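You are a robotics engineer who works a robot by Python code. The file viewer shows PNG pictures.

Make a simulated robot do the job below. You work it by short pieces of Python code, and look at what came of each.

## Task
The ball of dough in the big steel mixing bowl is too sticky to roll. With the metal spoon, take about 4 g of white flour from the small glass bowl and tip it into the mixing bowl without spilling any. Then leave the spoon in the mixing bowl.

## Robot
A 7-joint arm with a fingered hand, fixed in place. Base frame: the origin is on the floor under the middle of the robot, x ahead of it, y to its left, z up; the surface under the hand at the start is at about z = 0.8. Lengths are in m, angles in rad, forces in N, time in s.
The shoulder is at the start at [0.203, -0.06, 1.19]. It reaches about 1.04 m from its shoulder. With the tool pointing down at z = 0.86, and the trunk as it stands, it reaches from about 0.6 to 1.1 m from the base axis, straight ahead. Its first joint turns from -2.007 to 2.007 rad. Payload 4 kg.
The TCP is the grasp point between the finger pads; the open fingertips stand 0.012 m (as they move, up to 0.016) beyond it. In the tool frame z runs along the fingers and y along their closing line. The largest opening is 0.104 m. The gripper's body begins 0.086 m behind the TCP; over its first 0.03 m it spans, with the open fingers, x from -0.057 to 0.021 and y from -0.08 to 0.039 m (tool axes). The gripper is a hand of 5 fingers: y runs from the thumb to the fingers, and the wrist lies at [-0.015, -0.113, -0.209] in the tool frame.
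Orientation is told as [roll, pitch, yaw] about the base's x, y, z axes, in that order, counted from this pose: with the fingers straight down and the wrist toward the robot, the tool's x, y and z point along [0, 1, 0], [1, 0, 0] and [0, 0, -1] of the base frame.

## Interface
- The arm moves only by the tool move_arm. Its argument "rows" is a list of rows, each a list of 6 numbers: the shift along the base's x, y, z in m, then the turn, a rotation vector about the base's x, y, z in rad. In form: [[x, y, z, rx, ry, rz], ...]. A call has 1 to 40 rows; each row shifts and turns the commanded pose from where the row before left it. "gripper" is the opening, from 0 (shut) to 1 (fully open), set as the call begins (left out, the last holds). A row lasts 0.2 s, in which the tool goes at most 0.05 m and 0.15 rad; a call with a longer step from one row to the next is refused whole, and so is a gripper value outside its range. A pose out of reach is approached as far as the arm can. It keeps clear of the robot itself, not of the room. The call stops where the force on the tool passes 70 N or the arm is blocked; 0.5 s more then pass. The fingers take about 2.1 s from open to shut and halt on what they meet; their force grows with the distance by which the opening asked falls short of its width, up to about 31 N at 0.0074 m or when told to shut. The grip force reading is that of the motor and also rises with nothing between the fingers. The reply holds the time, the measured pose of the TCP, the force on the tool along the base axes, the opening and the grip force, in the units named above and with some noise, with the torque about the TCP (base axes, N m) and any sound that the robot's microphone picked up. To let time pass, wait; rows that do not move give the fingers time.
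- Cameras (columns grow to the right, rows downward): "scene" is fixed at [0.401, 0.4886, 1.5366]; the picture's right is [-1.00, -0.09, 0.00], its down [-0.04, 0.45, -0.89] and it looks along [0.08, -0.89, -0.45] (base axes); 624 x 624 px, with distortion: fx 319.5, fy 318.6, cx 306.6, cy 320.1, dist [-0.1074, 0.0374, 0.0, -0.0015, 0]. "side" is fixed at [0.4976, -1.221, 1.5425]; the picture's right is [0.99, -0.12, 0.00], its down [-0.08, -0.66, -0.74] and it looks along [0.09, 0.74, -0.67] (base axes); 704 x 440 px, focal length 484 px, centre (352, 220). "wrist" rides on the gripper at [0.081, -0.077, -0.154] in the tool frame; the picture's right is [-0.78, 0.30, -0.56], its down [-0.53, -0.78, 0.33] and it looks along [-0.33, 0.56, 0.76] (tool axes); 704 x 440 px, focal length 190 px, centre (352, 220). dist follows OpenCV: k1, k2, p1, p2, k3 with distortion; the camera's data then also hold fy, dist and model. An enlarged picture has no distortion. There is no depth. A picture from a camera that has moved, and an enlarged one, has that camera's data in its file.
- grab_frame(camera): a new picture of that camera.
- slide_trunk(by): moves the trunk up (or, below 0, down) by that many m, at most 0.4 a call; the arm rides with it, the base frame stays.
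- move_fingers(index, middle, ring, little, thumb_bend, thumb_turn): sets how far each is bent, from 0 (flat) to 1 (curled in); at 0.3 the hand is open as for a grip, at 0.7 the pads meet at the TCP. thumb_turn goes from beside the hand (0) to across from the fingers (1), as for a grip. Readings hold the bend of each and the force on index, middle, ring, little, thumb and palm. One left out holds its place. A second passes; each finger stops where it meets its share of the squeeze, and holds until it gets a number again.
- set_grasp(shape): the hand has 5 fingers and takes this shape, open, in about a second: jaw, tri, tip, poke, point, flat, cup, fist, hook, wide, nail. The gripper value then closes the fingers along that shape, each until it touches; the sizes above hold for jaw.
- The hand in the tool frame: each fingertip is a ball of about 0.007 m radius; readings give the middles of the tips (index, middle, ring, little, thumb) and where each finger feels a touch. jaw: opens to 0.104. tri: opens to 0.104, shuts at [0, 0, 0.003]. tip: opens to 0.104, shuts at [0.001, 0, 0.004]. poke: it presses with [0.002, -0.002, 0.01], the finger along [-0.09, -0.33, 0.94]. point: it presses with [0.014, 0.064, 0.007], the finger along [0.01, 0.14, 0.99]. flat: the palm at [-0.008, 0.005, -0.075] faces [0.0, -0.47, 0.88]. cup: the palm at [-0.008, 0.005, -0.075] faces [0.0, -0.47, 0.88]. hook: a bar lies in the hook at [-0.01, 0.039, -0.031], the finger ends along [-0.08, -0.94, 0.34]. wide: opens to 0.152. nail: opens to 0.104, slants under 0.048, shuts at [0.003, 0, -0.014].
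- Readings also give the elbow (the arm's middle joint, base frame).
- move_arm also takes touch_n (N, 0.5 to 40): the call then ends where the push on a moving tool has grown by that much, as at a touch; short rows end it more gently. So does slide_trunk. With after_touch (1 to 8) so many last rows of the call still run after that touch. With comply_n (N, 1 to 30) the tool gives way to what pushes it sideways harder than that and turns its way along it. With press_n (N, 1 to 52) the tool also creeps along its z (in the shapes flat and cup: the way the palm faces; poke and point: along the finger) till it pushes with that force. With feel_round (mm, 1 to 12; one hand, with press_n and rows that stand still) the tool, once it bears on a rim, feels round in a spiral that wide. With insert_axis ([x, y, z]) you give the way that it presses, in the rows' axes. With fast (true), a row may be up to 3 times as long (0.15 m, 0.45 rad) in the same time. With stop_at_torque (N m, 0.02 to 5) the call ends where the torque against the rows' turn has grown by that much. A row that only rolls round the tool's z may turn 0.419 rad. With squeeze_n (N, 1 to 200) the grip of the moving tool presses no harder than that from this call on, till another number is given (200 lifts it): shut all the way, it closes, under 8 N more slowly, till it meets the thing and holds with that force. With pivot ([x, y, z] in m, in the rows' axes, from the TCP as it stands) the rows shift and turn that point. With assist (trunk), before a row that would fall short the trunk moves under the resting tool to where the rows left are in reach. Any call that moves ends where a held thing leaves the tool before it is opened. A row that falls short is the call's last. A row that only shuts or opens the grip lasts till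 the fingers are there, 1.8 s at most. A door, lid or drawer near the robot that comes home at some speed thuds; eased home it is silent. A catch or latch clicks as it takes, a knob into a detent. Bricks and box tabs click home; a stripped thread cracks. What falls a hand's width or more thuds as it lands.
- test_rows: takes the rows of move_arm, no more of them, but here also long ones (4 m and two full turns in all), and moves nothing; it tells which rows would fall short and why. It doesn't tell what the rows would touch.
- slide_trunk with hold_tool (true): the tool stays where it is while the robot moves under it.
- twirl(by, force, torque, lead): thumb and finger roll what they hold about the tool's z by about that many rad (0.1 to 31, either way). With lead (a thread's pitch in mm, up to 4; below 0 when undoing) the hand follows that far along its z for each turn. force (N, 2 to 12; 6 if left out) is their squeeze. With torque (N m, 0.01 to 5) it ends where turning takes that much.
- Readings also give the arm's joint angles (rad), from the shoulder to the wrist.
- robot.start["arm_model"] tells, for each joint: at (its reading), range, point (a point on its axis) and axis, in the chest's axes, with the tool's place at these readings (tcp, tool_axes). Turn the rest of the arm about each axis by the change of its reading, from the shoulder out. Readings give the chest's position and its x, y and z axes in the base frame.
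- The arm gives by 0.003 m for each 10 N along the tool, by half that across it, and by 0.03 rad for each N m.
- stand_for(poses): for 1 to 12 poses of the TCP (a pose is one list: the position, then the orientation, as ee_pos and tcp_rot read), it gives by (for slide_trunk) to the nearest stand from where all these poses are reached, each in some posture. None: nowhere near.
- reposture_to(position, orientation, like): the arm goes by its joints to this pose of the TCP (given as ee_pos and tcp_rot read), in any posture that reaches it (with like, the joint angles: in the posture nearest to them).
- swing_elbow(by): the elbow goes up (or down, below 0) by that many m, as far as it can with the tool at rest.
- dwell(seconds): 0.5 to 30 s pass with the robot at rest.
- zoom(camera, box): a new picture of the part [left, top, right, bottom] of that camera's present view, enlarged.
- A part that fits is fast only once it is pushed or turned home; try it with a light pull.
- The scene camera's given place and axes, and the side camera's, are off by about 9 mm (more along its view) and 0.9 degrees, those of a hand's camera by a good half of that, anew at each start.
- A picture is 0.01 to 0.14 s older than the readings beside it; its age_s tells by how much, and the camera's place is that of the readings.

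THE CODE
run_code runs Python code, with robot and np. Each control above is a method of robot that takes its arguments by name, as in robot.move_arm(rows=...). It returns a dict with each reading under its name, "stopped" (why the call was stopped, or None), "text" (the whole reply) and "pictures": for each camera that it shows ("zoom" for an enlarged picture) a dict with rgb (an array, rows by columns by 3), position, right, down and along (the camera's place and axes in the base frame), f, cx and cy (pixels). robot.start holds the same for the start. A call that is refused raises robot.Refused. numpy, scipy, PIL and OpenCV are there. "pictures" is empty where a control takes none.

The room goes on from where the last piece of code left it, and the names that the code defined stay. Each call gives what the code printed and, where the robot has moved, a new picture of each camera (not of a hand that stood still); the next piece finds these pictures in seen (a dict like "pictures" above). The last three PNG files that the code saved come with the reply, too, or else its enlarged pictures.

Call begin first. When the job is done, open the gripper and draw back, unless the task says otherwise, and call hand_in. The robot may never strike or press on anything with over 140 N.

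Request:
begin()

```text
The code runs in /workdir/runs/start0.
time: 0.0
ee_pos: [0.6623, -0.3261, 1.1601]
tcp_rot: [0.0, 0.002, 0.0]
contact_force: [0.7, 0.3, 0.2]
wrist_torque: [-0.03, 0.0, 0.01]
grip_width: 0.1035
grasp_force: 0.0
shape: jaw
bend: [0.3, 0.3, 0.3, 0.3, 0.3, 0.97]
finger forces: [0.1, 0.0, 0.0, 0.0, 0.0, 0.1]
fingertips: [[0.0065, 0.0576, 0.003], [-0.0104, 0.0594, 0.004], [-0.0281, 0.0586, -0.0004], [-0.0426, 0.0574, -0.0195], [0.0001, -0.0588, 0.0018]]
joint angles: [0.682, 0.234, 0.0, 2.07, 0.932, 0.492, -1.447]
elbow: [0.308, -0.147, 1.5936]
trunk travel left (down, up): [-0.725, 0.185]
chest position: [0.2039, -0.0005, 1.1896]
chest axes: [[1.0, 0.0002, -0.0007], [-0.0002, 1.0, 0.0006], [0.0007, -0.0006, 1.0]]
at 0 s; pictures: scene, wrist, side
```

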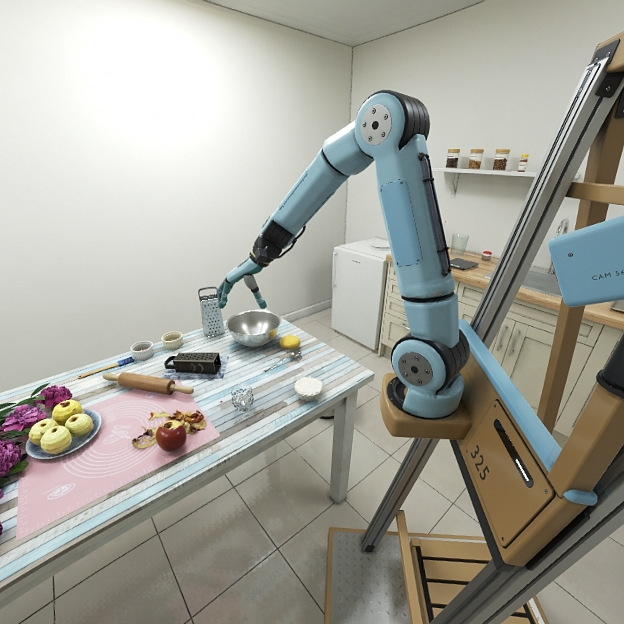

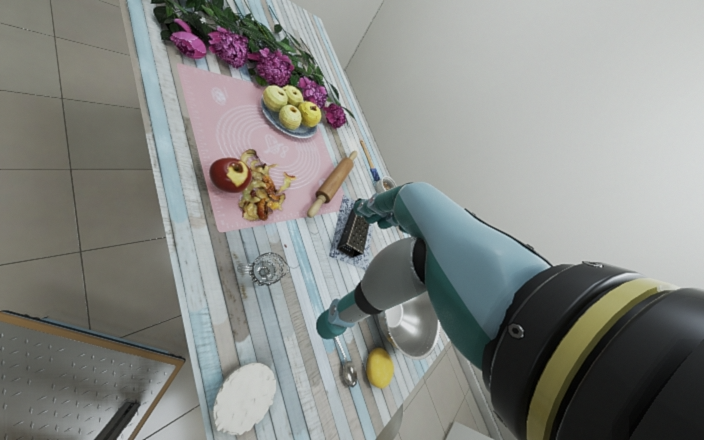

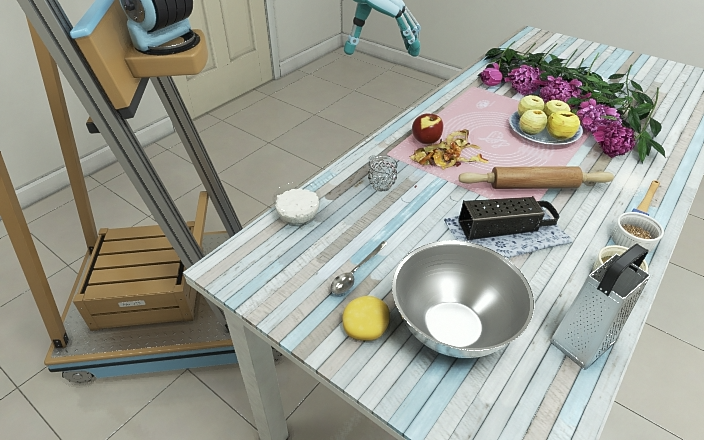

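```python
import numpy as np, json
print(robot.start.keys())
print(robot.start['arm_model'])
for k,v in robot.start['pictures'].items():
    print(k,{a:b for a,b in v.items() if a!='rgb'})
from PIL import Image
r=robot.zoom(camera='side',box=[250,150,430,350]); Image.fromarray(r['pictures']['zoom']['rgb']).save('a.png')
print({a:b for a,b in r['pictures']['zoom'].items() if a!='rgb'}, r['pictures']['zoom']['rgb'].shape)
r=robot.zoom(camera='side',box=[380,225,560,370]); Image.fromarray(r['pictures']['zoom']['rgb']).save('b.png')
r=robot.zoom(camera='scene',box=[210,295,340,425]); Image.fromarray(r['pictures']['zoom']['rgb']).save('c.png')
```

```text
dict_keys(['stopped', 'text', 'time', 'ee_pos', 'tcp_rot', 'contact_force', 'wrist_torque', 'grip_width', 'grasp_force', 'shape', 'bend', 'finger forces', 'fingertips', 'joint angles', 'elbow', 'trunk travel left (down, up)', 'chest position', 'chest axes', 'pictures', 'arm_model'])
{'at': [0.6826, 0.23387, 0.00035, 2.06909, 0.93218, 0.49218, -1.44653], 'range': [[-1.95477, 1.95477], [-0.31416, 2.70526], [-2.56563, 2.56563], [0.03491, 2.56563], [-2.86234, 2.86234], [-2.00713, 2.00713], [-3.00197, 3.00197]], 'point': [[-0.0008, -0.0593, -0.0995], [-0.0009, -0.0593, 0.0005], [0.0219, -0.0778, 0.1243], [0.1053, -0.1456, 0.4039], [0.1956, -0.2189, 0.3533], [0.3433, -0.3389, 0.1826], [0.3855, -0.3389, 0.1267]], 'axis': [[0.0007, -0.0006, -1.0], [0.6308, 0.7759, 0.0], [0.1791, -0.1456, 0.973], [0.6305, 0.7762, 0.0001], [0.5777, -0.4693, -0.6678], [0.792, 0.1246, 0.5977], [0.6024, -0.0004, -0.7982]], 'slides': [False, False, False, False, False, False, False], 'tcp': [0.4569, -0.324, -0.0266], 'tool_axes': [[-0.0002, 1.0, -0.0007], [1.0, 0.0002, 0.0007], [0.0007, -0.0007, -1.0]]}
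scene {'position': array([0.401 , 0.4886, 1.5366]), 'right': array([-0.9958, -0.0915,  0.    ]), 'down': array([-0.041 ,  0.4459, -0.8941]), 'along': array([ 0.0818, -0.8904, -0.4478]), 'f': 319.5, 'cx': 306.6, 'cy': 320.1, 'fy': 318.6, 'dist': array([-0.1074,  0.0374,  0.    , -0.0015,  0.    ]), 'model': 'radial', 'age_s': 0.114}
wrist {'position': array([ 0.5849, -0.243 ,  1.3157]), 'right': array([ 0.2955, -0.7758,  0.5575]), 'down': array([-0.7769, -0.5347, -0.3325]), 'along': array([ 0.556 , -0.3348, -0.7607]), 'f': 189.5, 'cx': 352.0, 'cy': 220.0, 'age_s': 0.04}
side {'position': array([ 0.4976, -1.221 ,  1.5425]), 'right': array([ 0.9925, -0.1225,  0.    ]), 'down': array([-0.0819, -0.6635, -0.7436]), 'along': array([ 0.0911,  0.738 , -0.6686]), 'f': 484.2, 'cx': 352.0, 'cy': 220.0, 'age_s': 0.108}
{'position': array([ 0.4976, -1.221 ,  1.5425]), 'right': array([ 0.9925, -0.1225,  0.    ]), 'down': array([-0.0819, -0.6635, -0.7436]), 'along': array([ 0.0911,  0.738 , -0.6686]), 'f': 1065.3, 'cx': 378.4, 'cy': 154.0, 'age_s': 0.108} (440, 704, 3)
at 0 s; pictures: a.png, b.png, c.png
```

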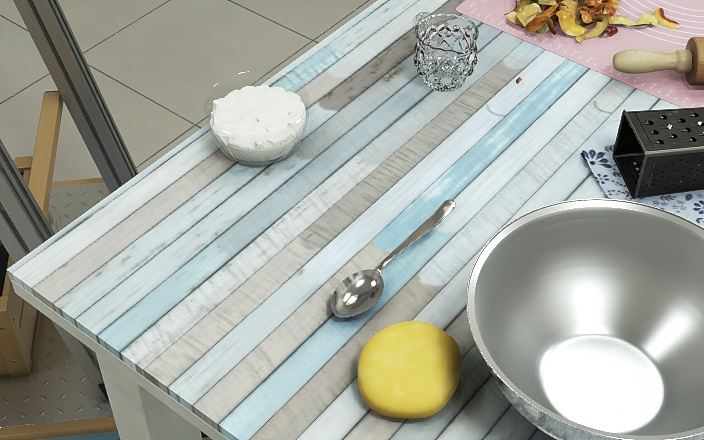

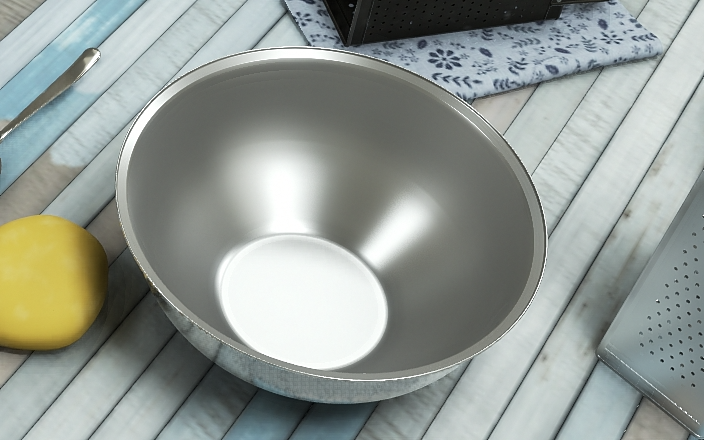

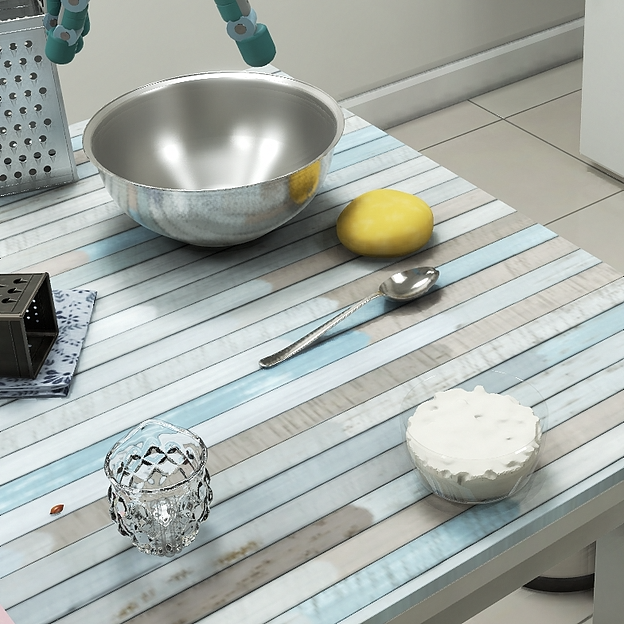

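```python
import cv2
Z={}
def zoom(cam,box,name):
    r=robot.zoom(camera=cam,box=box); p=r['pictures']['zoom']; Z[name]=p
    Image.fromarray(p['rgb']).save(name+'.png'); return p
def ray(p,u,v):
    if 'dist' in p and p.get('dist') is not None and np.any(np.array(p['dist'])!=0):
        K=np.array([[p['f'],0,p['cx']],[0,p.get('fy',p['f']),p['cy']],[0,0,1]])
        x,y=cv2.undistortPoints(np.array([[[u,v]]],float),K,np.array(p['dist'],float))[0,0]
    else:
        x=(u-p['cx'])/p['f']; y=(v-p['cy'])/p.get('fy',p['f'])
    d=np.array(p['along'])+x*np.array(p['right'])+y*np.array(p['down'])
    return np.array(p['position']),d/np.linalg.norm(d)
def onz(p,u,v,z):
    o,d=ray(p,u,v); return o+d*(z-o[2])/d[2]
def tri(*obs):
    A=np.zeros((3,3));b=np.zeros(3);R=[]
    for p,u,v in obs:
        o,d=ray(p,u,v);M=np.eye(3)-np.outer(d,d);A+=M;b+=M@o;R.append((o,M))
    X=np.linalg.solve(A,b)
    return X,[round(float(np.linalg.norm(M@(X-o))),4) for o,M in R]
def proj(p,X):
    d=np.array(X)-np.array(p['position']);z=d@p['along'];x=d@p['right']/z;y=d@p['down']/z
    if 'dist' in p and p.get('dist') is not None:
        k1,k2,p1,p2,k3=p['dist'];r2=x*x+y*y;s=1+k1*r2+k2*r2*r2+k3*r2**3
        x,y=x*s+2*p1*x*y+p2*(r2+2*x*x),y*s+p1*(r2+2*y*y)+2*p2*x*y
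    return np.array([p['cx']+p['f']*x,p['cy']+p.get('fy',p['f'])*y])
np.set_printoptions(precision=4,suppress=True,linewidth=150)
zoom('side',[300,232,418,305],'s_sp')
zoom('scene',[252,332,320,400],'c_sp')
zoom('side',[240,168,358,241],'s_fl')
for k in Z: print(k,{a:b for a,b in Z[k].items() if a in('f','cx','cy','fy')})
```

```text
s_sp {'f': 2888.9, 'cx': 310.2, 'cy': -69.4}
c_sp {'f': 2892.4, 'cx': 499.9, 'cy': -108.0}
s_fl {'f': 2888.9, 'cx': 668.2, 'cy': 312.5}
at 0 s; pictures: s_sp.png, c_sp.png, s_fl.png
```

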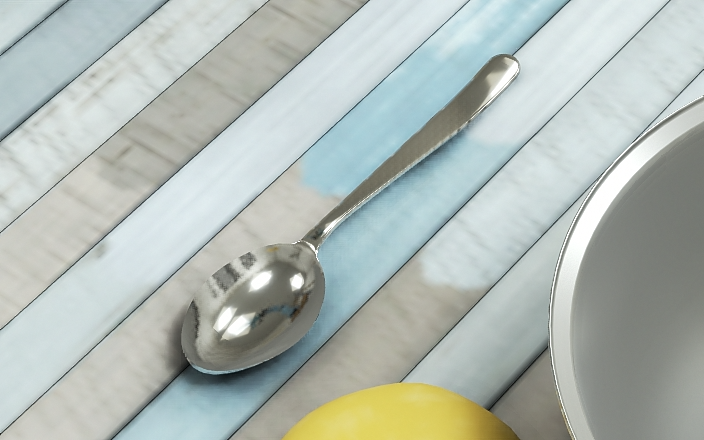

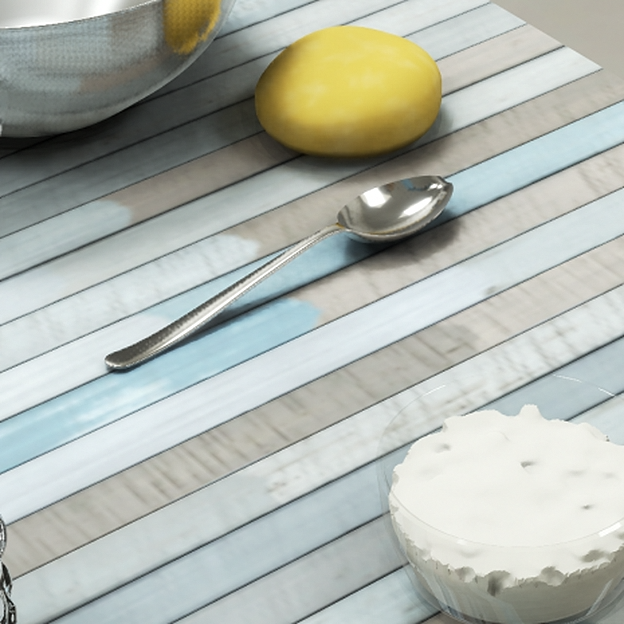

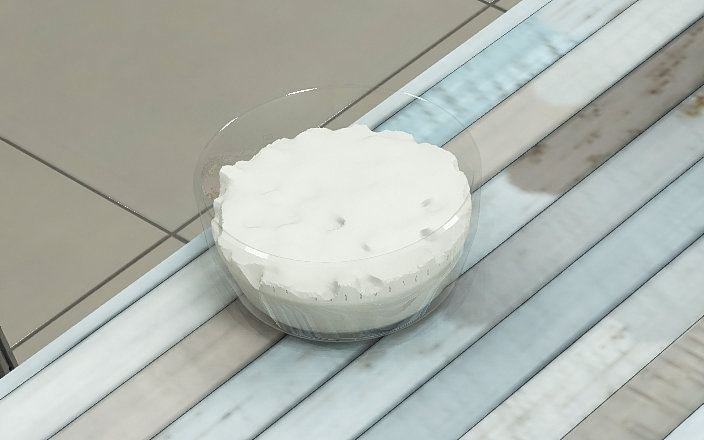

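```python
S,C=Z['s_sp'],Z['c_sp']
print('handle end',tri((S,510,56),(C,107,361)))
print('neck',tri((S,307,246),(C,340,226)))
print('tip',tri((S,195,367),(C,451,183)))
print('dough',tri((robot.start['pictures']['side'],366,318),(C,348,92)))
zoom('scene',[275,355,343,423],'c_fl')
sd=robot.start['pictures']['side'];sc=robot.start['pictures']['scene'];wr=robot.start['pictures']['wrist']
print('corner',tri((sd,184,273),(sc,374,373)))
print('seed',tri((sd,414,186.5),(sc,221.7,401.3)))
zoom('scene',[215,290,295,370],'c_bo')
```

```text
handle end (array([ 0.6586, -0.4934,  0.8144]), [0.0012, 0.0012])
neck (array([ 0.5731, -0.5859,  0.8268]), [0.0019, 0.0019])
tip (array([ 0.53  , -0.6302,  0.824 ]), [0.0037, 0.0037])
dough (array([ 0.5854, -0.6986,  0.829 ]), [0.0021, 0.0021])
corner (array([ 0.2375, -0.5276,  0.8086]), [0.0033, 0.0033])
seed (array([ 0.7626, -0.3121,  0.8124]), [0.0002, 0.0002])
at 0 s; pictures: c_fl.png, c_bo.png
```

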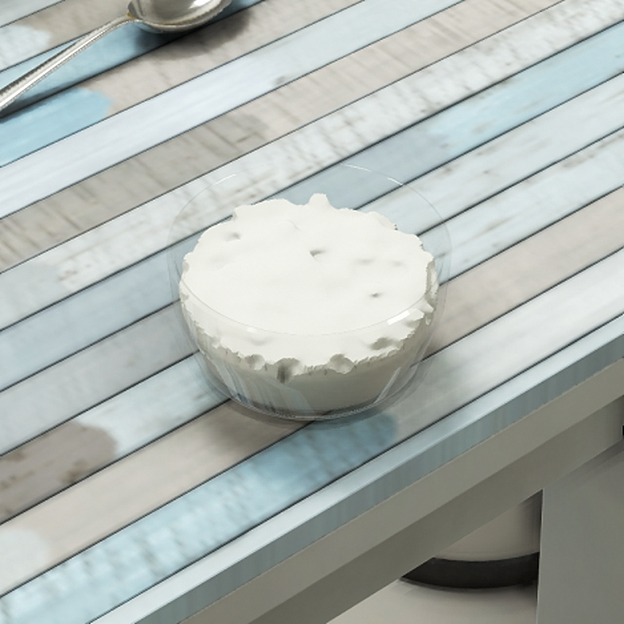

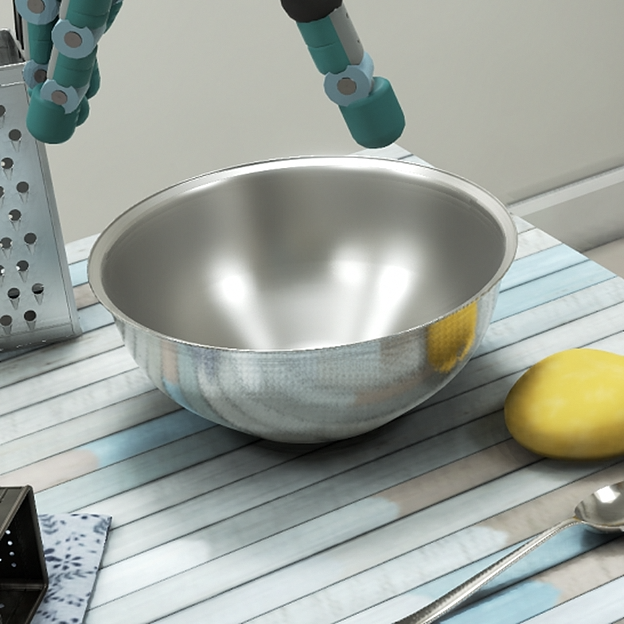

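```python
from scipy.optimize import least_squares
zoom('side',[380,225,560,370],'s_bo')
def fitcirc(obs,x0):
    def f(x):
        r=[]
        for p,pts in obs:
            for u,v in pts:
                X=onz(p,u,v,x[2]); r.append(np.hypot(*(X[:2]-x[:2]))-x[3])
        return r
    s=least_squares(f,x0); return s.x,np.abs(s.fun).max()
gl=fitcirc([(Z['c_fl'],[(168,250),(453,245),(232,176),(360,167),(250,330),(385,325),(310,336)]),(Z['s_fl'],[(194,180),(481,170),(300,90),(228,123),(410,95),(255,254),(440,232),(330,263)])],[.46,-.36,.86,.05])
print('glass',gl)
st=fitcirc([(Z['c_bo'],[(87,268),(517,237),(320,155),(280,350),(150,195),(450,175),(130,322),(440,317)]),(Z['s_bo'],[(116,190),(548,245),(290,46),(370,380),(170,80),(480,115),(165,300),(500,337)])],[.75,-.7,.9,.12])
print('steel',st)
print('pit',tri((Z['c_fl'],316,253),(Z['s_fl'],340,222)))
print('pit2',tri((Z['c_fl'],234,236),(Z['s_fl'],426,232)))
print('glass base', onz(Z['c_fl'],315,421,.81), onz(Z['s_fl'],335,342,.81))
for nm,(u,v) in dict(grater_bl=(553,343),grater_bn=(586,368),grater_top=(637,247),lying_l=(467,240),lying_r=(540,232)).items(): print(nm,onz(sd,u,v,.81))
print('cut glass',tri((sd,383,173),(sc,243,399)))
```

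```text
glass (array([ 0.4756, -0.3798,  0.8641,  0.053 ]), np.float64(0.0034341980534634622))
steel (array([ 0.744 , -0.72  ,  0.9113,  0.1187]), np.float64(0.00335752835403505))
pit (array([ 0.4745, -0.393 ,  0.8508]), [0.0027, 0.0027])
pit2 (array([ 0.5064, -0.4017,  0.85  ]), [0.0021, 0.0021])
glass base [ 0.468  -0.3452  0.81  ] [ 0.4714 -0.4136  0.81  ]
grater_bl [ 0.9096 -0.778   0.81  ]
grater_bn [ 0.9438 -0.8318  0.81  ]
grater_top [ 1.1895 -0.5722  0.81  ]
lying_l [ 0.8364 -0.5072  0.81  ]
lying_r [ 1.0034 -0.5024  0.81  ]
cut glass (array([ 0.684 , -0.2947,  0.8459]), [0.0034, 0.0034])
at 0 s; pictures: s_bo.png
```

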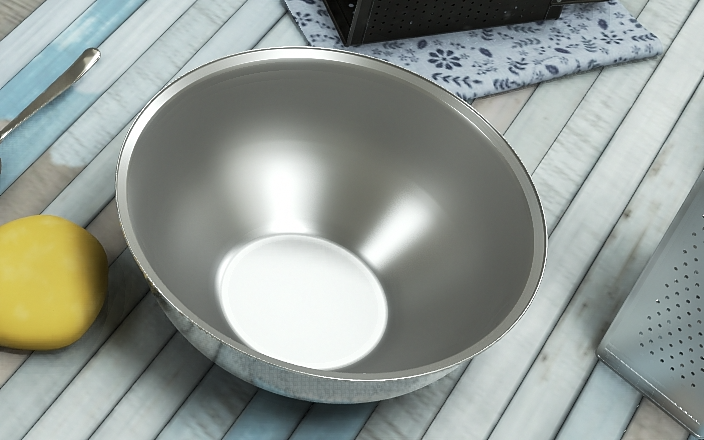

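```python
import time
t=time.time()
r=robot.dwell(seconds=5); print(r['text']); print(time.time()-t)
for i in range(6):
    t=time.time();r=robot.dwell(seconds=2); print({k:v for k,v in r.items() if 'force' in k or 'torque' in k}, time.time()-t)
```

```text
time: 5.0
ee_pos: [0.662, -0.3261, 1.1601]
tcp_rot: [0.002, 0.003, 0.0]
contact_force: [-0.9, 0.4, -0.1]
mean force: [0.08, -0.06, 0.01]
wrist_torque: [0.0, -0.01, 0.01]
grip_width: 0.1035
grasp_force: 0.0
shape: jaw
bend: [0.3, 0.3, 0.3, 0.3, 0.3, 0.97]
finger forces: [0.1, 0.0, 0.1, 0.1, 0.1, 0.0]
fingertips: [[0.0065, 0.0576, 0.003], [-0.0104, 0.0594, 0.004], [-0.0281, 0.0586, -0.0004], [-0.0426, 0.0574, -0.0195], [0.0001, -0.0588, 0.0018]]
joint angles: [0.682, 0.234, 0.0, 2.07, 0.93, 0.492, -1.445]
elbow: [0.308, -0.147, 1.5936]
trunk travel left (down, up): [-0.725, 0.185]
chest position: [0.2039, -0.0005, 1.1896]
chest axes: [[1.0, 0.0, -0.0007], [0.0, 1.0, 0.0006], [0.0007, -0.0006, 1.0]]
3.722154378890991
{'contact_force': [0.1, 0.3, 0.6], 'mean force': [0.05, -0.27, 0.01], 'wrist_torque': [0.0, -0.01, 0.0], 'grasp_force': 0.0, 'finger forces': [0.0, 0.0, 0.0, 0.0, 0.0, 0.0]} 1.601365566253662
{'contact_force': [0.2, 0.7, -0.1], 'mean force': [-0.08, 0.06, -0.01], 'wrist_torque': [0.0, 0.01, 0.03], 'grasp_force': 0.0, 'finger forces': [0.1, 0.1, 0.1, 0.0, 0.0, 0.0]} 1.477658987045288
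{'contact_force': [-1.1, -0.6, 0.2], 'mean force': [-0.02, -0.07, -0.04], 'wrist_torque': [-0.03, 0.02, 0.01], 'grasp_force': 0.0, 'finger forces': [0.1, 0.1, 0.0, 0.0, 0.0, 0.0]} 1.458458423614502
{'contact_force': [-0.7, 0.1, 0.3], 'mean force': [-0.06, 0.11, 0.26], 'wrist_torque': [0.0, 0.0, 0.0], 'grasp_force': 0.1, 'finger forces': [0.1, 0.0, 0.0, 0.0, 0.1, 0.0]} 1.802004337310791
{'contact_force': [0.1, -0.5, 0.3], 'mean force': [0.14, 0.3, 0.06], 'wrist_torque': [0.0, 0.0, -0.02], 'grasp_force': 0.0, 'finger forces': [0.0, 0.0, 0.0, 0.0, 0.1, 0.0]} 1.5368907451629639
{'contact_force': [0.7, 0.1, -0.3], 'mean force': [-0.15, -0.02, -0.04], 'wrist_torque': [-0.01, -0.02, -0.02], 'grasp_force': 0.1, 'finger forces': [0.1, 0.1, 0.0, 0.0, 0.0, 0.1]} 1.6577825546264648
at 17 s; pictures: scene, wrist, side
```

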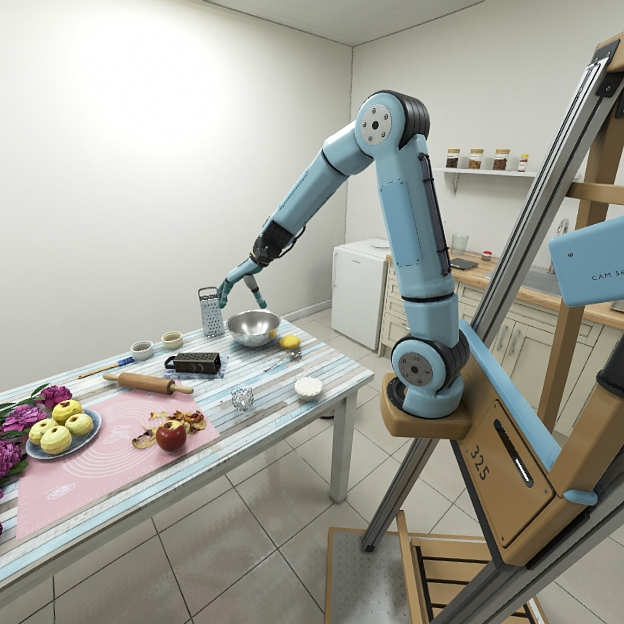

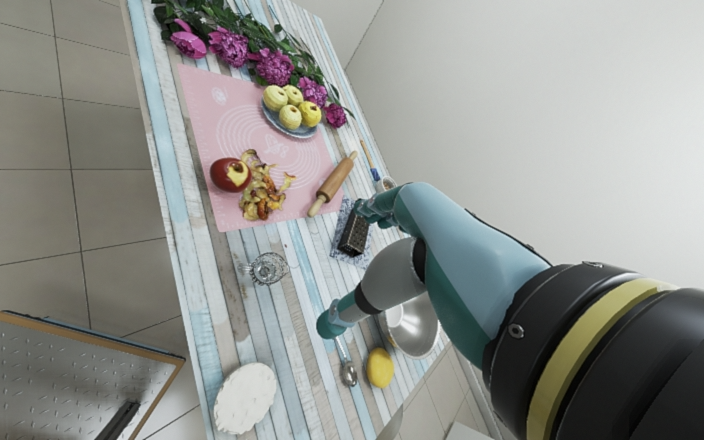

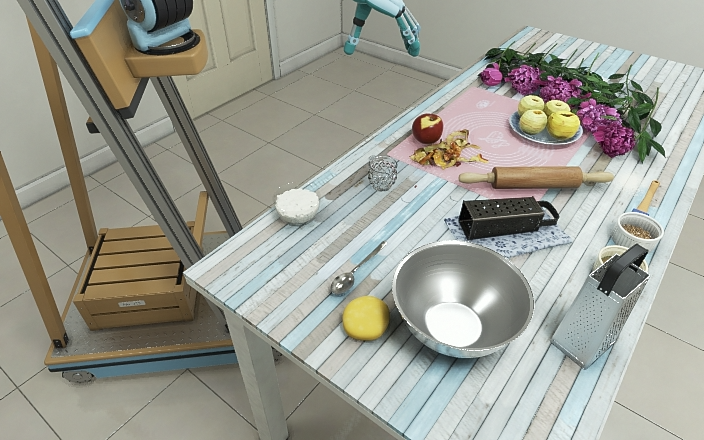

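```python
from scipy.spatial.transform import Rotation as Rot
R0=np.array([[0,1,0],[1,0,0],[0,0,-1.]]).T
def Rof(rpy): return Rot.from_euler('xyz',rpy).as_matrix()@R0
def rpyof(R): return Rot.from_matrix(R@R0.T).as_euler('xyz')
def Rz(a): return Rot.from_rotvec([0,0,a]).as_matrix()
def Ry(a): return Rot.from_rotvec([0,a,0]).as_matrix()
def Rx(a): return Rot.from_rotvec([a,0,0]).as_matrix()
# tool orientation: yaw, then spoon pitch (bowl end = -x goes down for pitch>0), then roll about the tool x
def Rt(yaw,pitch=0,roll=0): return Rz(np.radians(yaw))@R0@Ry(np.radians(pitch))@Rx(np.radians(roll))
print(Rt(-43,30)@[-1,0,0])
def pose(p,R): return list(map(float,p))+list(map(float,rpyof(R)))
print(robot.stand_for(poses=[pose([.62,-.53,.82],Rt(-43))])['text'])
G=np.array([.4756,-.38,.85])
for yaw in (-20,-43,-70,-90):
    ps=[]
    for pit in (0,25,50):
        R=Rt(yaw,pit); ps.append(pose(G+R@[0.11,0,0],R))
    print(yaw,robot.stand_for(poses=ps)['text'])
B=np.array([.744,-.72,.86])
for yaw in (0,-20,-43,-70):
    ps=[]
    for pit,rol in ((0,0),(30,0),(70,0)):
        R=Rt(yaw,pit,rol); ps.append(pose(B+R@[0.1,0,0],R))
    print('B',yaw,robot.stand_for(poses=ps)['text'])
```

```text
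[-0.5906 -0.6334 -0.5   ]
by: 0.0
-20 by: 0.1
-43 by: 0.0
-70 by: 0.0
-90 by: 0.1
B 0 by: None
B -20 by: None
B -43 by: None
B -70 by: -0.2
at 17 s; pictures: scene, wrist, side
```

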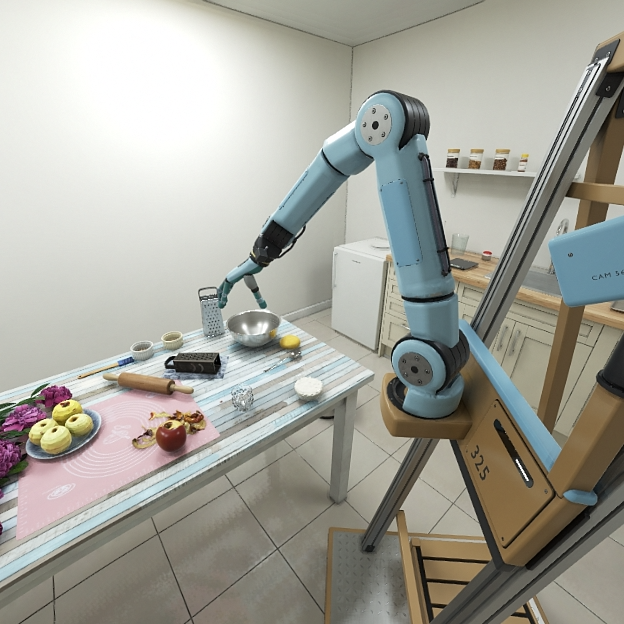

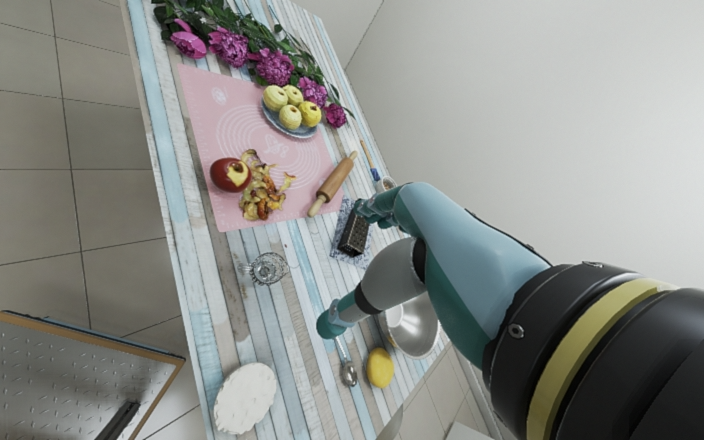

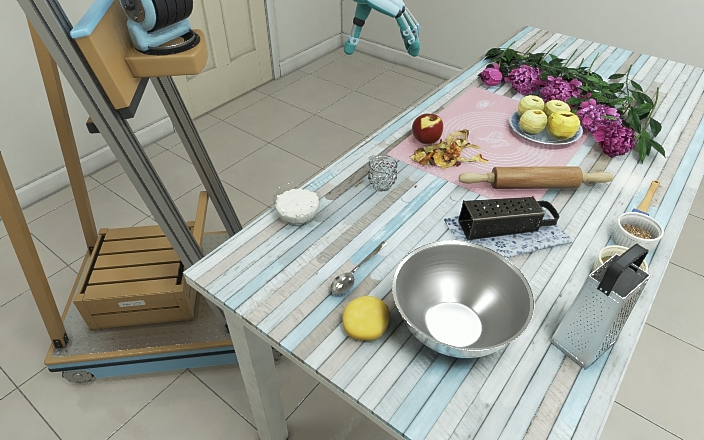

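```python
AM=robot.start['arm_model']; q0=np.array(AM['at']); QR=np.array(AM['range']); AP=np.array(AM['point']); AA=np.array(AM['axis']); AA/=np.linalg.norm(AA,axis=1)[:,None]
def fk(q,chest=np.array([.2039,-.0005,1.1896]),full=False):
    R=np.eye(3);t=np.zeros(3);pts=[]
    for i in range(7):
        pts.append(R@AP[i]+t+chest)
        Ri=Rot.from_rotvec(AA[i]*(q[i]-q0[i])).as_matrix(); ti=AP[i]-Ri@AP[i]
        t=R@ti+t; R=R@Ri
    p=R@np.array(AM['tcp'])+t+chest; Rr=R@np.array(AM['tool_axes']).T
    return (p,Rr,pts) if full else (p,Rr)
def ik(p,R,qi=q0,dz=0):
    ch=np.array([.2039,-.0005,1.1896+dz])
    def f(q):
        a,b=fk(q,ch); return np.r_[(a-p)*3,Rot.from_matrix(b@R.T).as_rotvec(),0.003*(q-qi)]
    s=least_squares(f,np.clip(qi,QR[:,0]+1e-3,QR[:,1]-1e-3),bounds=(QR[:,0],QR[:,1]))
    return s.x,np.linalg.norm(s.fun[:3])/3,np.linalg.norm(s.fun[3:6])
print(fk(q0))
for yaw in (-20,-43,-70,-100):
    q=q0
    for pit,rol in ((0,0),(30,0),(50,0),(70,0),(30,45),(30,-45),(30,80),(30,-80)):
        R=Rt(yaw,pit,rol); q,e1,e2=ik(np.array([.73,-.70,.87])+R@[0.1,0,0],R,q0 if rol else q)
        print(yaw,pit,rol,q.round(2),round(e1,3),round(e2,3))
print('glass')
for yaw in (-20,-43,-70,-90):
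    q=q0
    for pit in (0,25,50):
        R=Rt(yaw,pit); q,e1,e2=ik(G+R@[0.1,0,0],R,q); print(yaw,pit,q.round(2),round(e1,3),round(e2,3))
```

```text
(array([ 0.6608, -0.3245,  1.163 ]), array([[-0.0002,  1.    ,  0.0007],
       [ 1.    ,  0.0002, -0.0007],
       [-0.0007,  0.0007, -1.    ]]))
-20 0 0 [ 0.87  1.15  0.01  1.24  1.06  0.33 -1.46] 0.0 0.0
-20 30 0 [ 1.    1.29  0.    0.88  0.99  0.94 -1.07] 0.0 0.0
-20 50 0 [ 1.07  1.63  0.04  0.2   1.02  1.38 -0.66] 0.003 0.006
-20 70 0 [ 1.14  1.68  0.16  0.2   1.12  1.49 -0.53] 0.036 0.077
-20 30 45 [ 0.87  1.55 -0.22  0.2   0.6   1.65 -0.59] 0.074 0.151
-20 30 -45 [ 1.1   1.25  0.13  1.44  2.25  1.05 -2.34] 0.0 0.0
-20 30 80 [ 0.77  1.58 -0.21  0.2   0.25  1.98 -0.67] 0.157 0.264
-20 30 -80 [ 1.18  1.52  0.39  1.36  2.5   1.54 -2.74] 0.0 0.0
-43 0 0 [ 0.62  1.22 -0.33  1.14  1.05  0.27 -0.84] 0.0 0.0
-43 30 0 [ 0.92  1.2  -0.06  1.07  1.26  0.6  -0.99] 0.0 0.0
-43 50 0 [ 1.06  1.29  0.04  0.94  1.32  0.87 -0.91] 0.0 0.0
-43 70 0 [ 1.17  1.46  0.13  0.7   1.37  1.12 -0.74] 0.0 0.0
-43 30 45 [ 0.89  1.56 -0.31  0.2   0.8   1.5  -0.26] 0.068 0.144
-43 30 -45 [ 1.04  1.24  0.25  1.52  2.86  1.   -2.73] 0.0 0.0
-43 30 80 [ 0.85  1.59 -0.35  0.2   0.7   1.9  -0.27] 0.166 0.301
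-43 30 -80 [ 1.08  1.58  0.5   1.28  2.86  1.61 -3.  ] 0.004 0.027
-70 0 0 [ 0.89  1.38  0.47  0.8   1.91 -0.65 -1.95] 0.0 0.0
-70 30 0 [ 1.11  1.23  0.49  1.13  1.97 -0.13 -1.75] 0.0 0.0
-70 50 0 [ 1.33  1.29  0.68  1.23  1.9   0.13 -1.69] 0.0 0.0
-70 70 0 [ 1.45  1.38  0.74  1.24  1.73  0.43 -1.47] 0.0 0.0
-70 30 45 [ 0.91  1.58 -0.42  0.2   0.98  1.32  0.11] 0.054 0.115
-70 30 -45 [ 0.83  1.28  0.21  1.36  0.46 -1.06  0.13] 0.0 0.0
-70 30 80 [ 0.94  1.61 -0.32  0.2   0.96  1.72  0.12] 0.15 0.303
-70 30 -80 [ 0.55  1.64 -0.15  0.87  0.92 -1.47  0.16] 0.0 0.0
-100 0 0 [ 0.77  1.63  0.63  0.2   1.84 -1.06 -1.81] 0.025 0.048
-100 30 0 [ 0.8   1.67  0.76  0.03  1.98 -0.79 -1.81] 0.048 0.074
-100 50 0 [ 0.88  1.7   0.87  0.03  2.13 -0.5  -1.87] 0.104 0.111
-100 70 0 [ 0.96  1.83  2.57  0.03  1.76 -0.2  -3.  ] 0.144 0.105
-100 30 45 [ 0.94  1.58 -0.36  0.2   0.9   1.1   0.55] 0.031 0.064
-100 30 -45 [ 0.58  1.49 -0.07  0.78  1.39 -1.08 -0.31] 0.0 0.0
-100 30 80 [ 1.01  1.63 -0.32  0.2   1.16  1.47  0.45] 0.112 0.24
-100 30 -80 [ 0.56  1.88 -0.15  0.2   1.29 -1.52 -0.46] 0.047 0.099
glass
-20 0 [ 1.36  1.01  0.56  2.56  0.02 -0.83 -0.82] 0.0 0.0
-20 25 [ 1.84  1.11  0.84  2.44 -0.11 -0.25 -0.78] 0.0 0.0
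-20 50 [ 1.95  1.17  0.81  2.23  0.72  0.36 -1.49] 0.0 0.0
-43 0 [ 1.04  0.94  0.42  2.49  0.31 -0.94 -0.42] 0.0 0.0
-43 25 [ 1.58  0.99  0.67  2.5  -0.15 -0.67 -0.26] 0.0 0.0
-43 50 [ 1.95  1.16  0.78  2.4  -0.98 -0.4   0.44] 0.0 0.0
-70 0 [ 0.75  0.88  0.24  2.34  0.74 -0.81 -0.15] 0.0 0.0
-70 25 [ 1.2   0.89  0.45  2.5   0.15 -0.95  0.2 ] 0.0 0.0
-70 50 [ 1.61  1.03  0.53  2.54 -0.46 -1.03  0.44] 0.0 0.0
-90 0 [ 0.55  0.87  0.03  2.21  1.12 -0.64 -0.11] 0.0 0.0
-90 25 [ 0.94  0.84  0.29  2.44  0.46 -0.95  0.46] 0.0 0.0
-90 50 [ 1.3   0.99  0.4   2.57 -0.08 -1.34  0.68] 0.007 0.004
at 17 s; pictures: none, as the robot has not moved
```

```python
CP=np.array([0.6622,-0.3261,1.1601]); CR=Rof([0,0.002,0])
LOG=[]
def mkrows(way,dl=0.02,da=0.08,p=None,R=None):
    p=CP.copy() if p is None else p; R=CR.copy() if R is None else R; rows=[]
    for p1,R1 in way:
        p1=np.array(p1,float); rv=Rot.from_matrix(R1@R.T).as_rotvec()
        n=max(1,int(np.ceil(max(np.linalg.norm(p1-p)/dl,np.linalg.norm(rv)/da)-1e-9)))
        rows+= [list(map(float,np.r_[(p1-p)/n,rv/n]))]*n
        p,R=p1,R1
    return rows,p,R
def brief(r):
    print('t',r.get('time'),'pos',r.get('ee_pos'),'rot',r.get('tcp_rot'),'F',r.get('mean force',r.get('contact_force')),'T',r.get('wrist_torque'),'w',r.get('grip_width'),'ff',r.get('finger forces'),'stopped',r.get('stopped'))
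    known=('time','ee_pos','tcp_rot','contact_force','mean force','wrist_torque','grip_width','grasp_force','shape','bend','finger forces','fingertips','joint angles','elbow','trunk travel','chest')
    for l in r['text'].split('\n'):
        if not l.startswith(known): print('   >',l)
def go(way,dl=0.02,da=0.08,quiet=False,**kw):
    global CP,CR,last
    if isinstance(way,tuple): way=[way]
    rows,p,R=mkrows(way,dl,da)
    for i in range(0,len(rows),40):
        r=robot.move_arm(rows=rows[i:i+40],**kw); last=r; LOG.append(r['text'])
        if r['stopped']:
            CP=np.array(r['ee_pos']);CR=Rof(r['tcp_rot']); brief(r); return r
    CP,CR=p,R
    if not quiet:
        brief(r); print('  err',(np.array(r['ee_pos'])-CP).round(4),Rot.from_matrix(Rof(r['tcp_rot'])@CR.T).as_rotvec().round(3),'q',r['joint angles'])
    return r
def test(way,dl=0.05,da=0.15):
    if isinstance(way,tuple): way=[way]
    rows,_,_=mkrows(way,10,10) if len(way)>1 else mkrows(way,dl,da)
    print(robot.test_rows(rows=rows)['text'])
tgt=(np.array([.62,-.535,.96]),Rt(-43))
test(tgt)
r=go(tgt)
r=robot.set_grasp(shape='tri'); print(r['text'])
```

```text
every row is in reach
fingertips at the last pose, as now bent (base frame): [[0.666, -0.569, 0.96], [0.655, -0.582, 0.959], [0.643, -0.594, 0.963], [0.631, -0.604, 0.982], [0.576, -0.493, 0.96]]
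t 21.4 pos [0.6189, -0.5325, 0.9618] rot [-0.002, 0.001, -0.752] F [-1.4, -0.1, 0.4] T [0.02, 0.0, 0.01] w 0.1035 ff [0.0, 0.0, 0.1, 0.0, 0.1, 0.0] stopped None
   > joints allow a turn about the tool's z of: [6.109, -3.491]
  err [-0.0011  0.0025  0.0018] [-0.001  0.002 -0.002] q [0.74, 0.721, -0.204, 1.944, 2.281, 0.253, -2.33]
time: 22.3
ee_pos: [0.6187, -0.5327, 0.9616]
tcp_rot: [-0.002, 0.001, -0.752]
contact_force: [1.0, 1.1, 0.2]
wrist_torque: [0.01, 0.0, -0.02]
grip_width: 0.1021
grasp_force: 0.1
shape: tri
bend: [0.31, 0.3, 0.94, 0.93, 0.3, 0.97]
finger forces: [0.0, 0.0, 0.0, 0.1, 0.0, 0.0]
fingertips: [[0.009, 0.0578, 0.0027], [-0.0089, 0.059, 0.0042], [-0.0254, -0.0065, -0.0527], [-0.0359, -0.009, -0.0568], [0.0001, -0.0588, 0.0018]]
joint angles: [0.74, 0.721, -0.204, 1.944, 2.279, 0.253, -2.33]
elbow: [0.4246, -0.2731, 1.4843]
trunk travel left (down, up): [-0.725, 0.185]
chest position: [0.2039, -0.001, 1.19]
chest axes: [[1.0, 0.0, -0.0008], [0.0, 1.0, 0.001], [0.0008, -0.001, 1.0]]
at 22 s; pictures: scene, wrist, side
```

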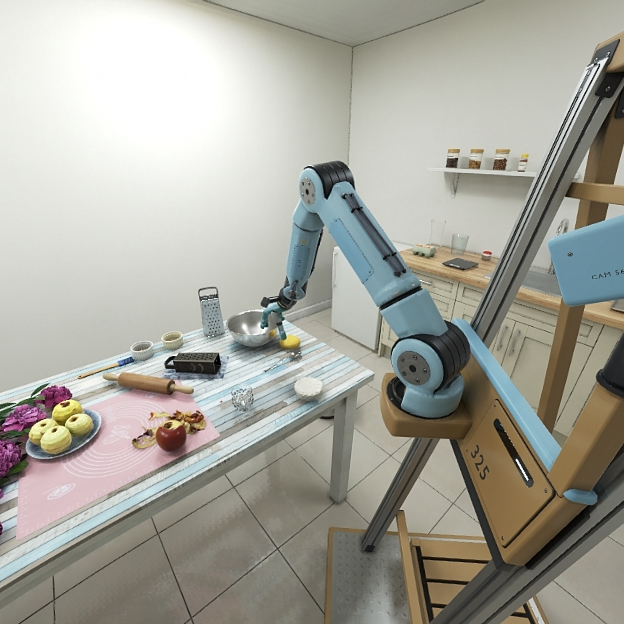

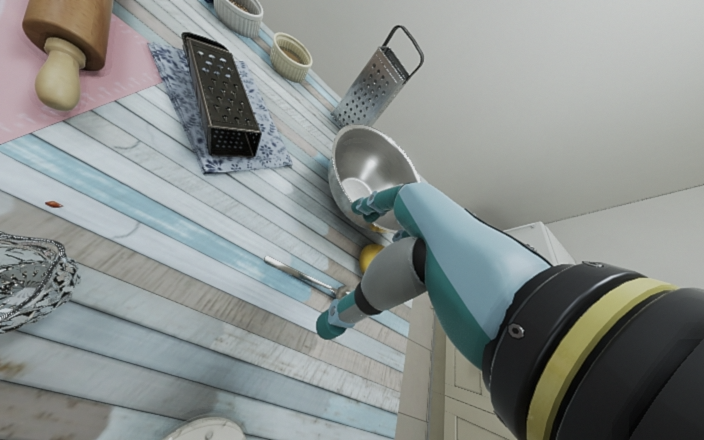

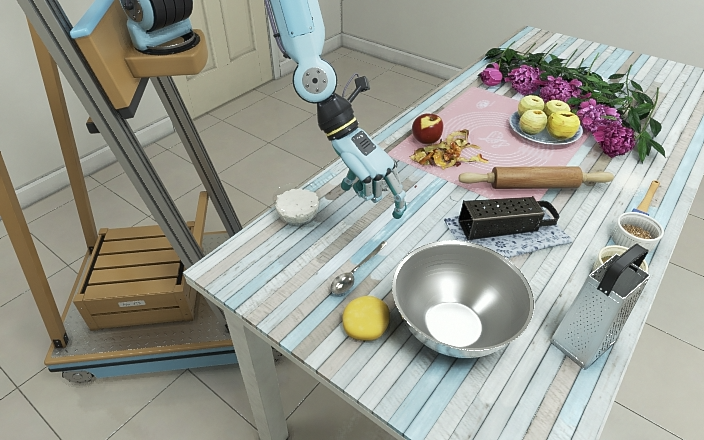

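```python
CAL=[]
def avgpose(n=6):
    P=[];Rr=[]
    for i in range(n):
        r=robot.dwell(seconds=0.5);P.append(r['ee_pos']);Rr.append(r['tcp_rot'])
    return np.mean(P,0),Rof(np.mean(Rr,0)),np.std(P,0),np.std(Rr,0)
def wshot(pts,half=110):
    w=robot.grab_frame(camera='wrist'); wp=w['pictures']['wrist']; out=[]
    for X in pts:
        u,v=proj(wp,X); hh=half*440/704
        u=np.clip(u,half,704-half); v=np.clip(v,hh,440-hh)
        out.append(robot.zoom(camera='wrist',box=[int(u-half),int(v-hh),int(u+half),int(v+hh)])['pictures']['zoom'])
    return wp,out
SP=np.array([.595,-.56,.815]);MID=np.array([.53,-.47,.81]);GB=np.array([.4756,-.38,.84])
poses=[([.56,-.64,.99],Rt(-43)),([.52,-.56,.97],Rt(-43)),([.48,-.47,.98],Rt(-43)),([.50,-.52,1.0],Rt(-75)),([.58,-.60,1.02],Rt(-10))]
for p,R in poses:
    test((p,R))
    go((p,R),dl=0.03,da=0.1)
    pm,Rm,sp,sr=avgpose(4)
    wp,zs=wshot([SP,MID,GB])
    CAL.append(dict(p=pm,R=Rm,w=wp,z=zs)); print(sp,sr,[round(z['f']) for z in zs], wp['position'], pm+Rm@[0.081,-0.077,-0.154])
im=np.vstack([np.hstack([z['rgb'] for z in c['z']]) for c in CAL])
Image.fromarray(im).resize((im.shape[1]*2//3,im.shape[0]*2//3)).save('m.png')
```

```text
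every row is in reach
fingertips at the last pose, as now bent (base frame): [[0.608, -0.671, 0.99], [0.596, -0.685, 0.989], [0.537, -0.652, 1.046], [0.528, -0.658, 1.05], [0.516, -0.598, 0.991]]
t 24.0 pos [0.5589, -0.6392, 0.9924] rot [-0.002, 0.001, -0.752] F [0.5, 0.4, 1.0] T [0.0, 0.01, -0.02] w 0.1021 ff [0.1, 0.0, 0.0, 0.1, 0.1, 0.1] stopped None
   > joints allow a turn about the tool's z of: [6.283, -2.793]
  err [-0.0011  0.0008  0.0024] [-0.001  0.002 -0.002] q [1.164, 0.735, 0.093, 1.756, 1.321, 0.159, -1.632]
[0.     0.0001 0.    ] [0. 0. 0.] [606, 604, 604] [ 0.5579 -0.5264  1.146 ] [ 0.5573 -0.5282  1.1454]
every row is in reach
fingertips at the last pose, as now bent (base frame): [[0.568, -0.591, 0.97], [0.556, -0.605, 0.969], [0.497, -0.572, 1.028], [0.488, -0.58, 1.034], [0.475, -0.517, 0.971]]
t 27.4 pos [0.5196, -0.5573, 0.9723] rot [-0.004, -0.002, -0.752] F [0.0, -0.5, -0.1] T [0.0, 0.03, -0.02] w 0.1021 ff [0.0, 0.1, 0.0, 0.0, 0.0, 0.0] stopped None
   > joints allow a turn about the tool's z of: [6.283, -3.491]
  err [-0.0004  0.0027  0.0023] [-0.004  0.001 -0.002] q [0.998, 0.644, -0.119, 2.059, 2.19, 0.321, -2.45]
[0. 0. 0.] [0. 0. 0.] [606, 604, 604] [ 0.5182 -0.4441  1.1253] [ 0.5192 -0.4453  1.1259]
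every row is in reach
fingertips at the last pose, as now bent (base frame): [[0.528, -0.501, 0.98], [0.516, -0.515, 0.979], [0.457, -0.482, 1.038], [0.448, -0.49, 1.044], [0.435, -0.427, 0.981]]
t 31.0 pos [0.4788, -0.4674, 0.9831] rot [-0.002, -0.001, -0.753] F [-0.9, -0.6, 0.4] T [0.02, 0.0, 0.0] w 0.1021 ff [0.1, 0.0, 0.0, 0.0, 0.0, 0.1] stopped None
   > joints allow a turn about the tool's z of: [5.061, -3.84]
  err [-0.0012  0.0026  0.0031] [-0.002  0.001 -0.003] q [0.817, 0.522, -0.3, 2.351, 2.398, 0.471, -2.628]
[0. 0. 0.] [0. 0. 0.] [606, 604, 604] [ 0.4793 -0.3537  1.1356] [ 0.4784 -0.3554  1.1368]
every row is in reach
fingertips at the last pose, as now bent (base frame): [[0.523, -0.572, 1.0], [0.506, -0.578, 0.999], [0.473, -0.518, 1.058], [0.461, -0.52, 1.064], [0.484, -0.46, 1.001]]
t 34.8 pos [0.4995, -0.518, 1.0024] rot [0.005, -0.004, -1.309] F [0.2, -0.1, 0.2] T [0.0, -0.02, 0.01] w 0.1021 ff [0.0, 0.0, 0.0, 0.1, 0.0, 0.0] stopped None
   > joints allow a turn about the tool's z of: [5.585, -4.189]
  err [-0.0005  0.002   0.0024] [-0.003 -0.006  0.   ] q [0.37, 0.63, -0.705, 2.217, 2.578, 0.234, -2.089]
[0. 0. 0.] [0.     0.     0.0009] [606, 604, 604] [ 0.5573 -0.4207  1.1568] [ 0.557  -0.4218  1.1564]
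every row is in reach
fingertips at the last pose, as now bent (base frame): [[0.638, -0.599, 1.02], [0.635, -0.617, 1.019], [0.568, -0.621, 1.078], [0.564, -0.633, 1.084], [0.52, -0.588, 1.021]]
t 39.7 pos [0.5782, -0.5966, 1.0224] rot [0.002, 0.005, -0.173] F [0.3, 0.2, 1.0] T [-0.02, 0.0, 0.02] w 0.1021 ff [0.0, 0.2, 0.0, 0.1, 0.1, 0.1] stopped None
   > joints allow a turn about the tool's z of: [0.873, -2.618]
  err [-0.0018  0.0034  0.0024] [0.003 0.005 0.002] q [0.866, 0.745, -0.358, 1.682, 1.285, 0.768, -1.908]
[0.0003 0.0005 0.0004] [0. 0. 0.] [604, 606, 604] [ 0.5184 -0.5046  1.1781] [ 0.5172 -0.5045  1.1772]
at 42 s; pictures: scene, wrist, side, m.png
```

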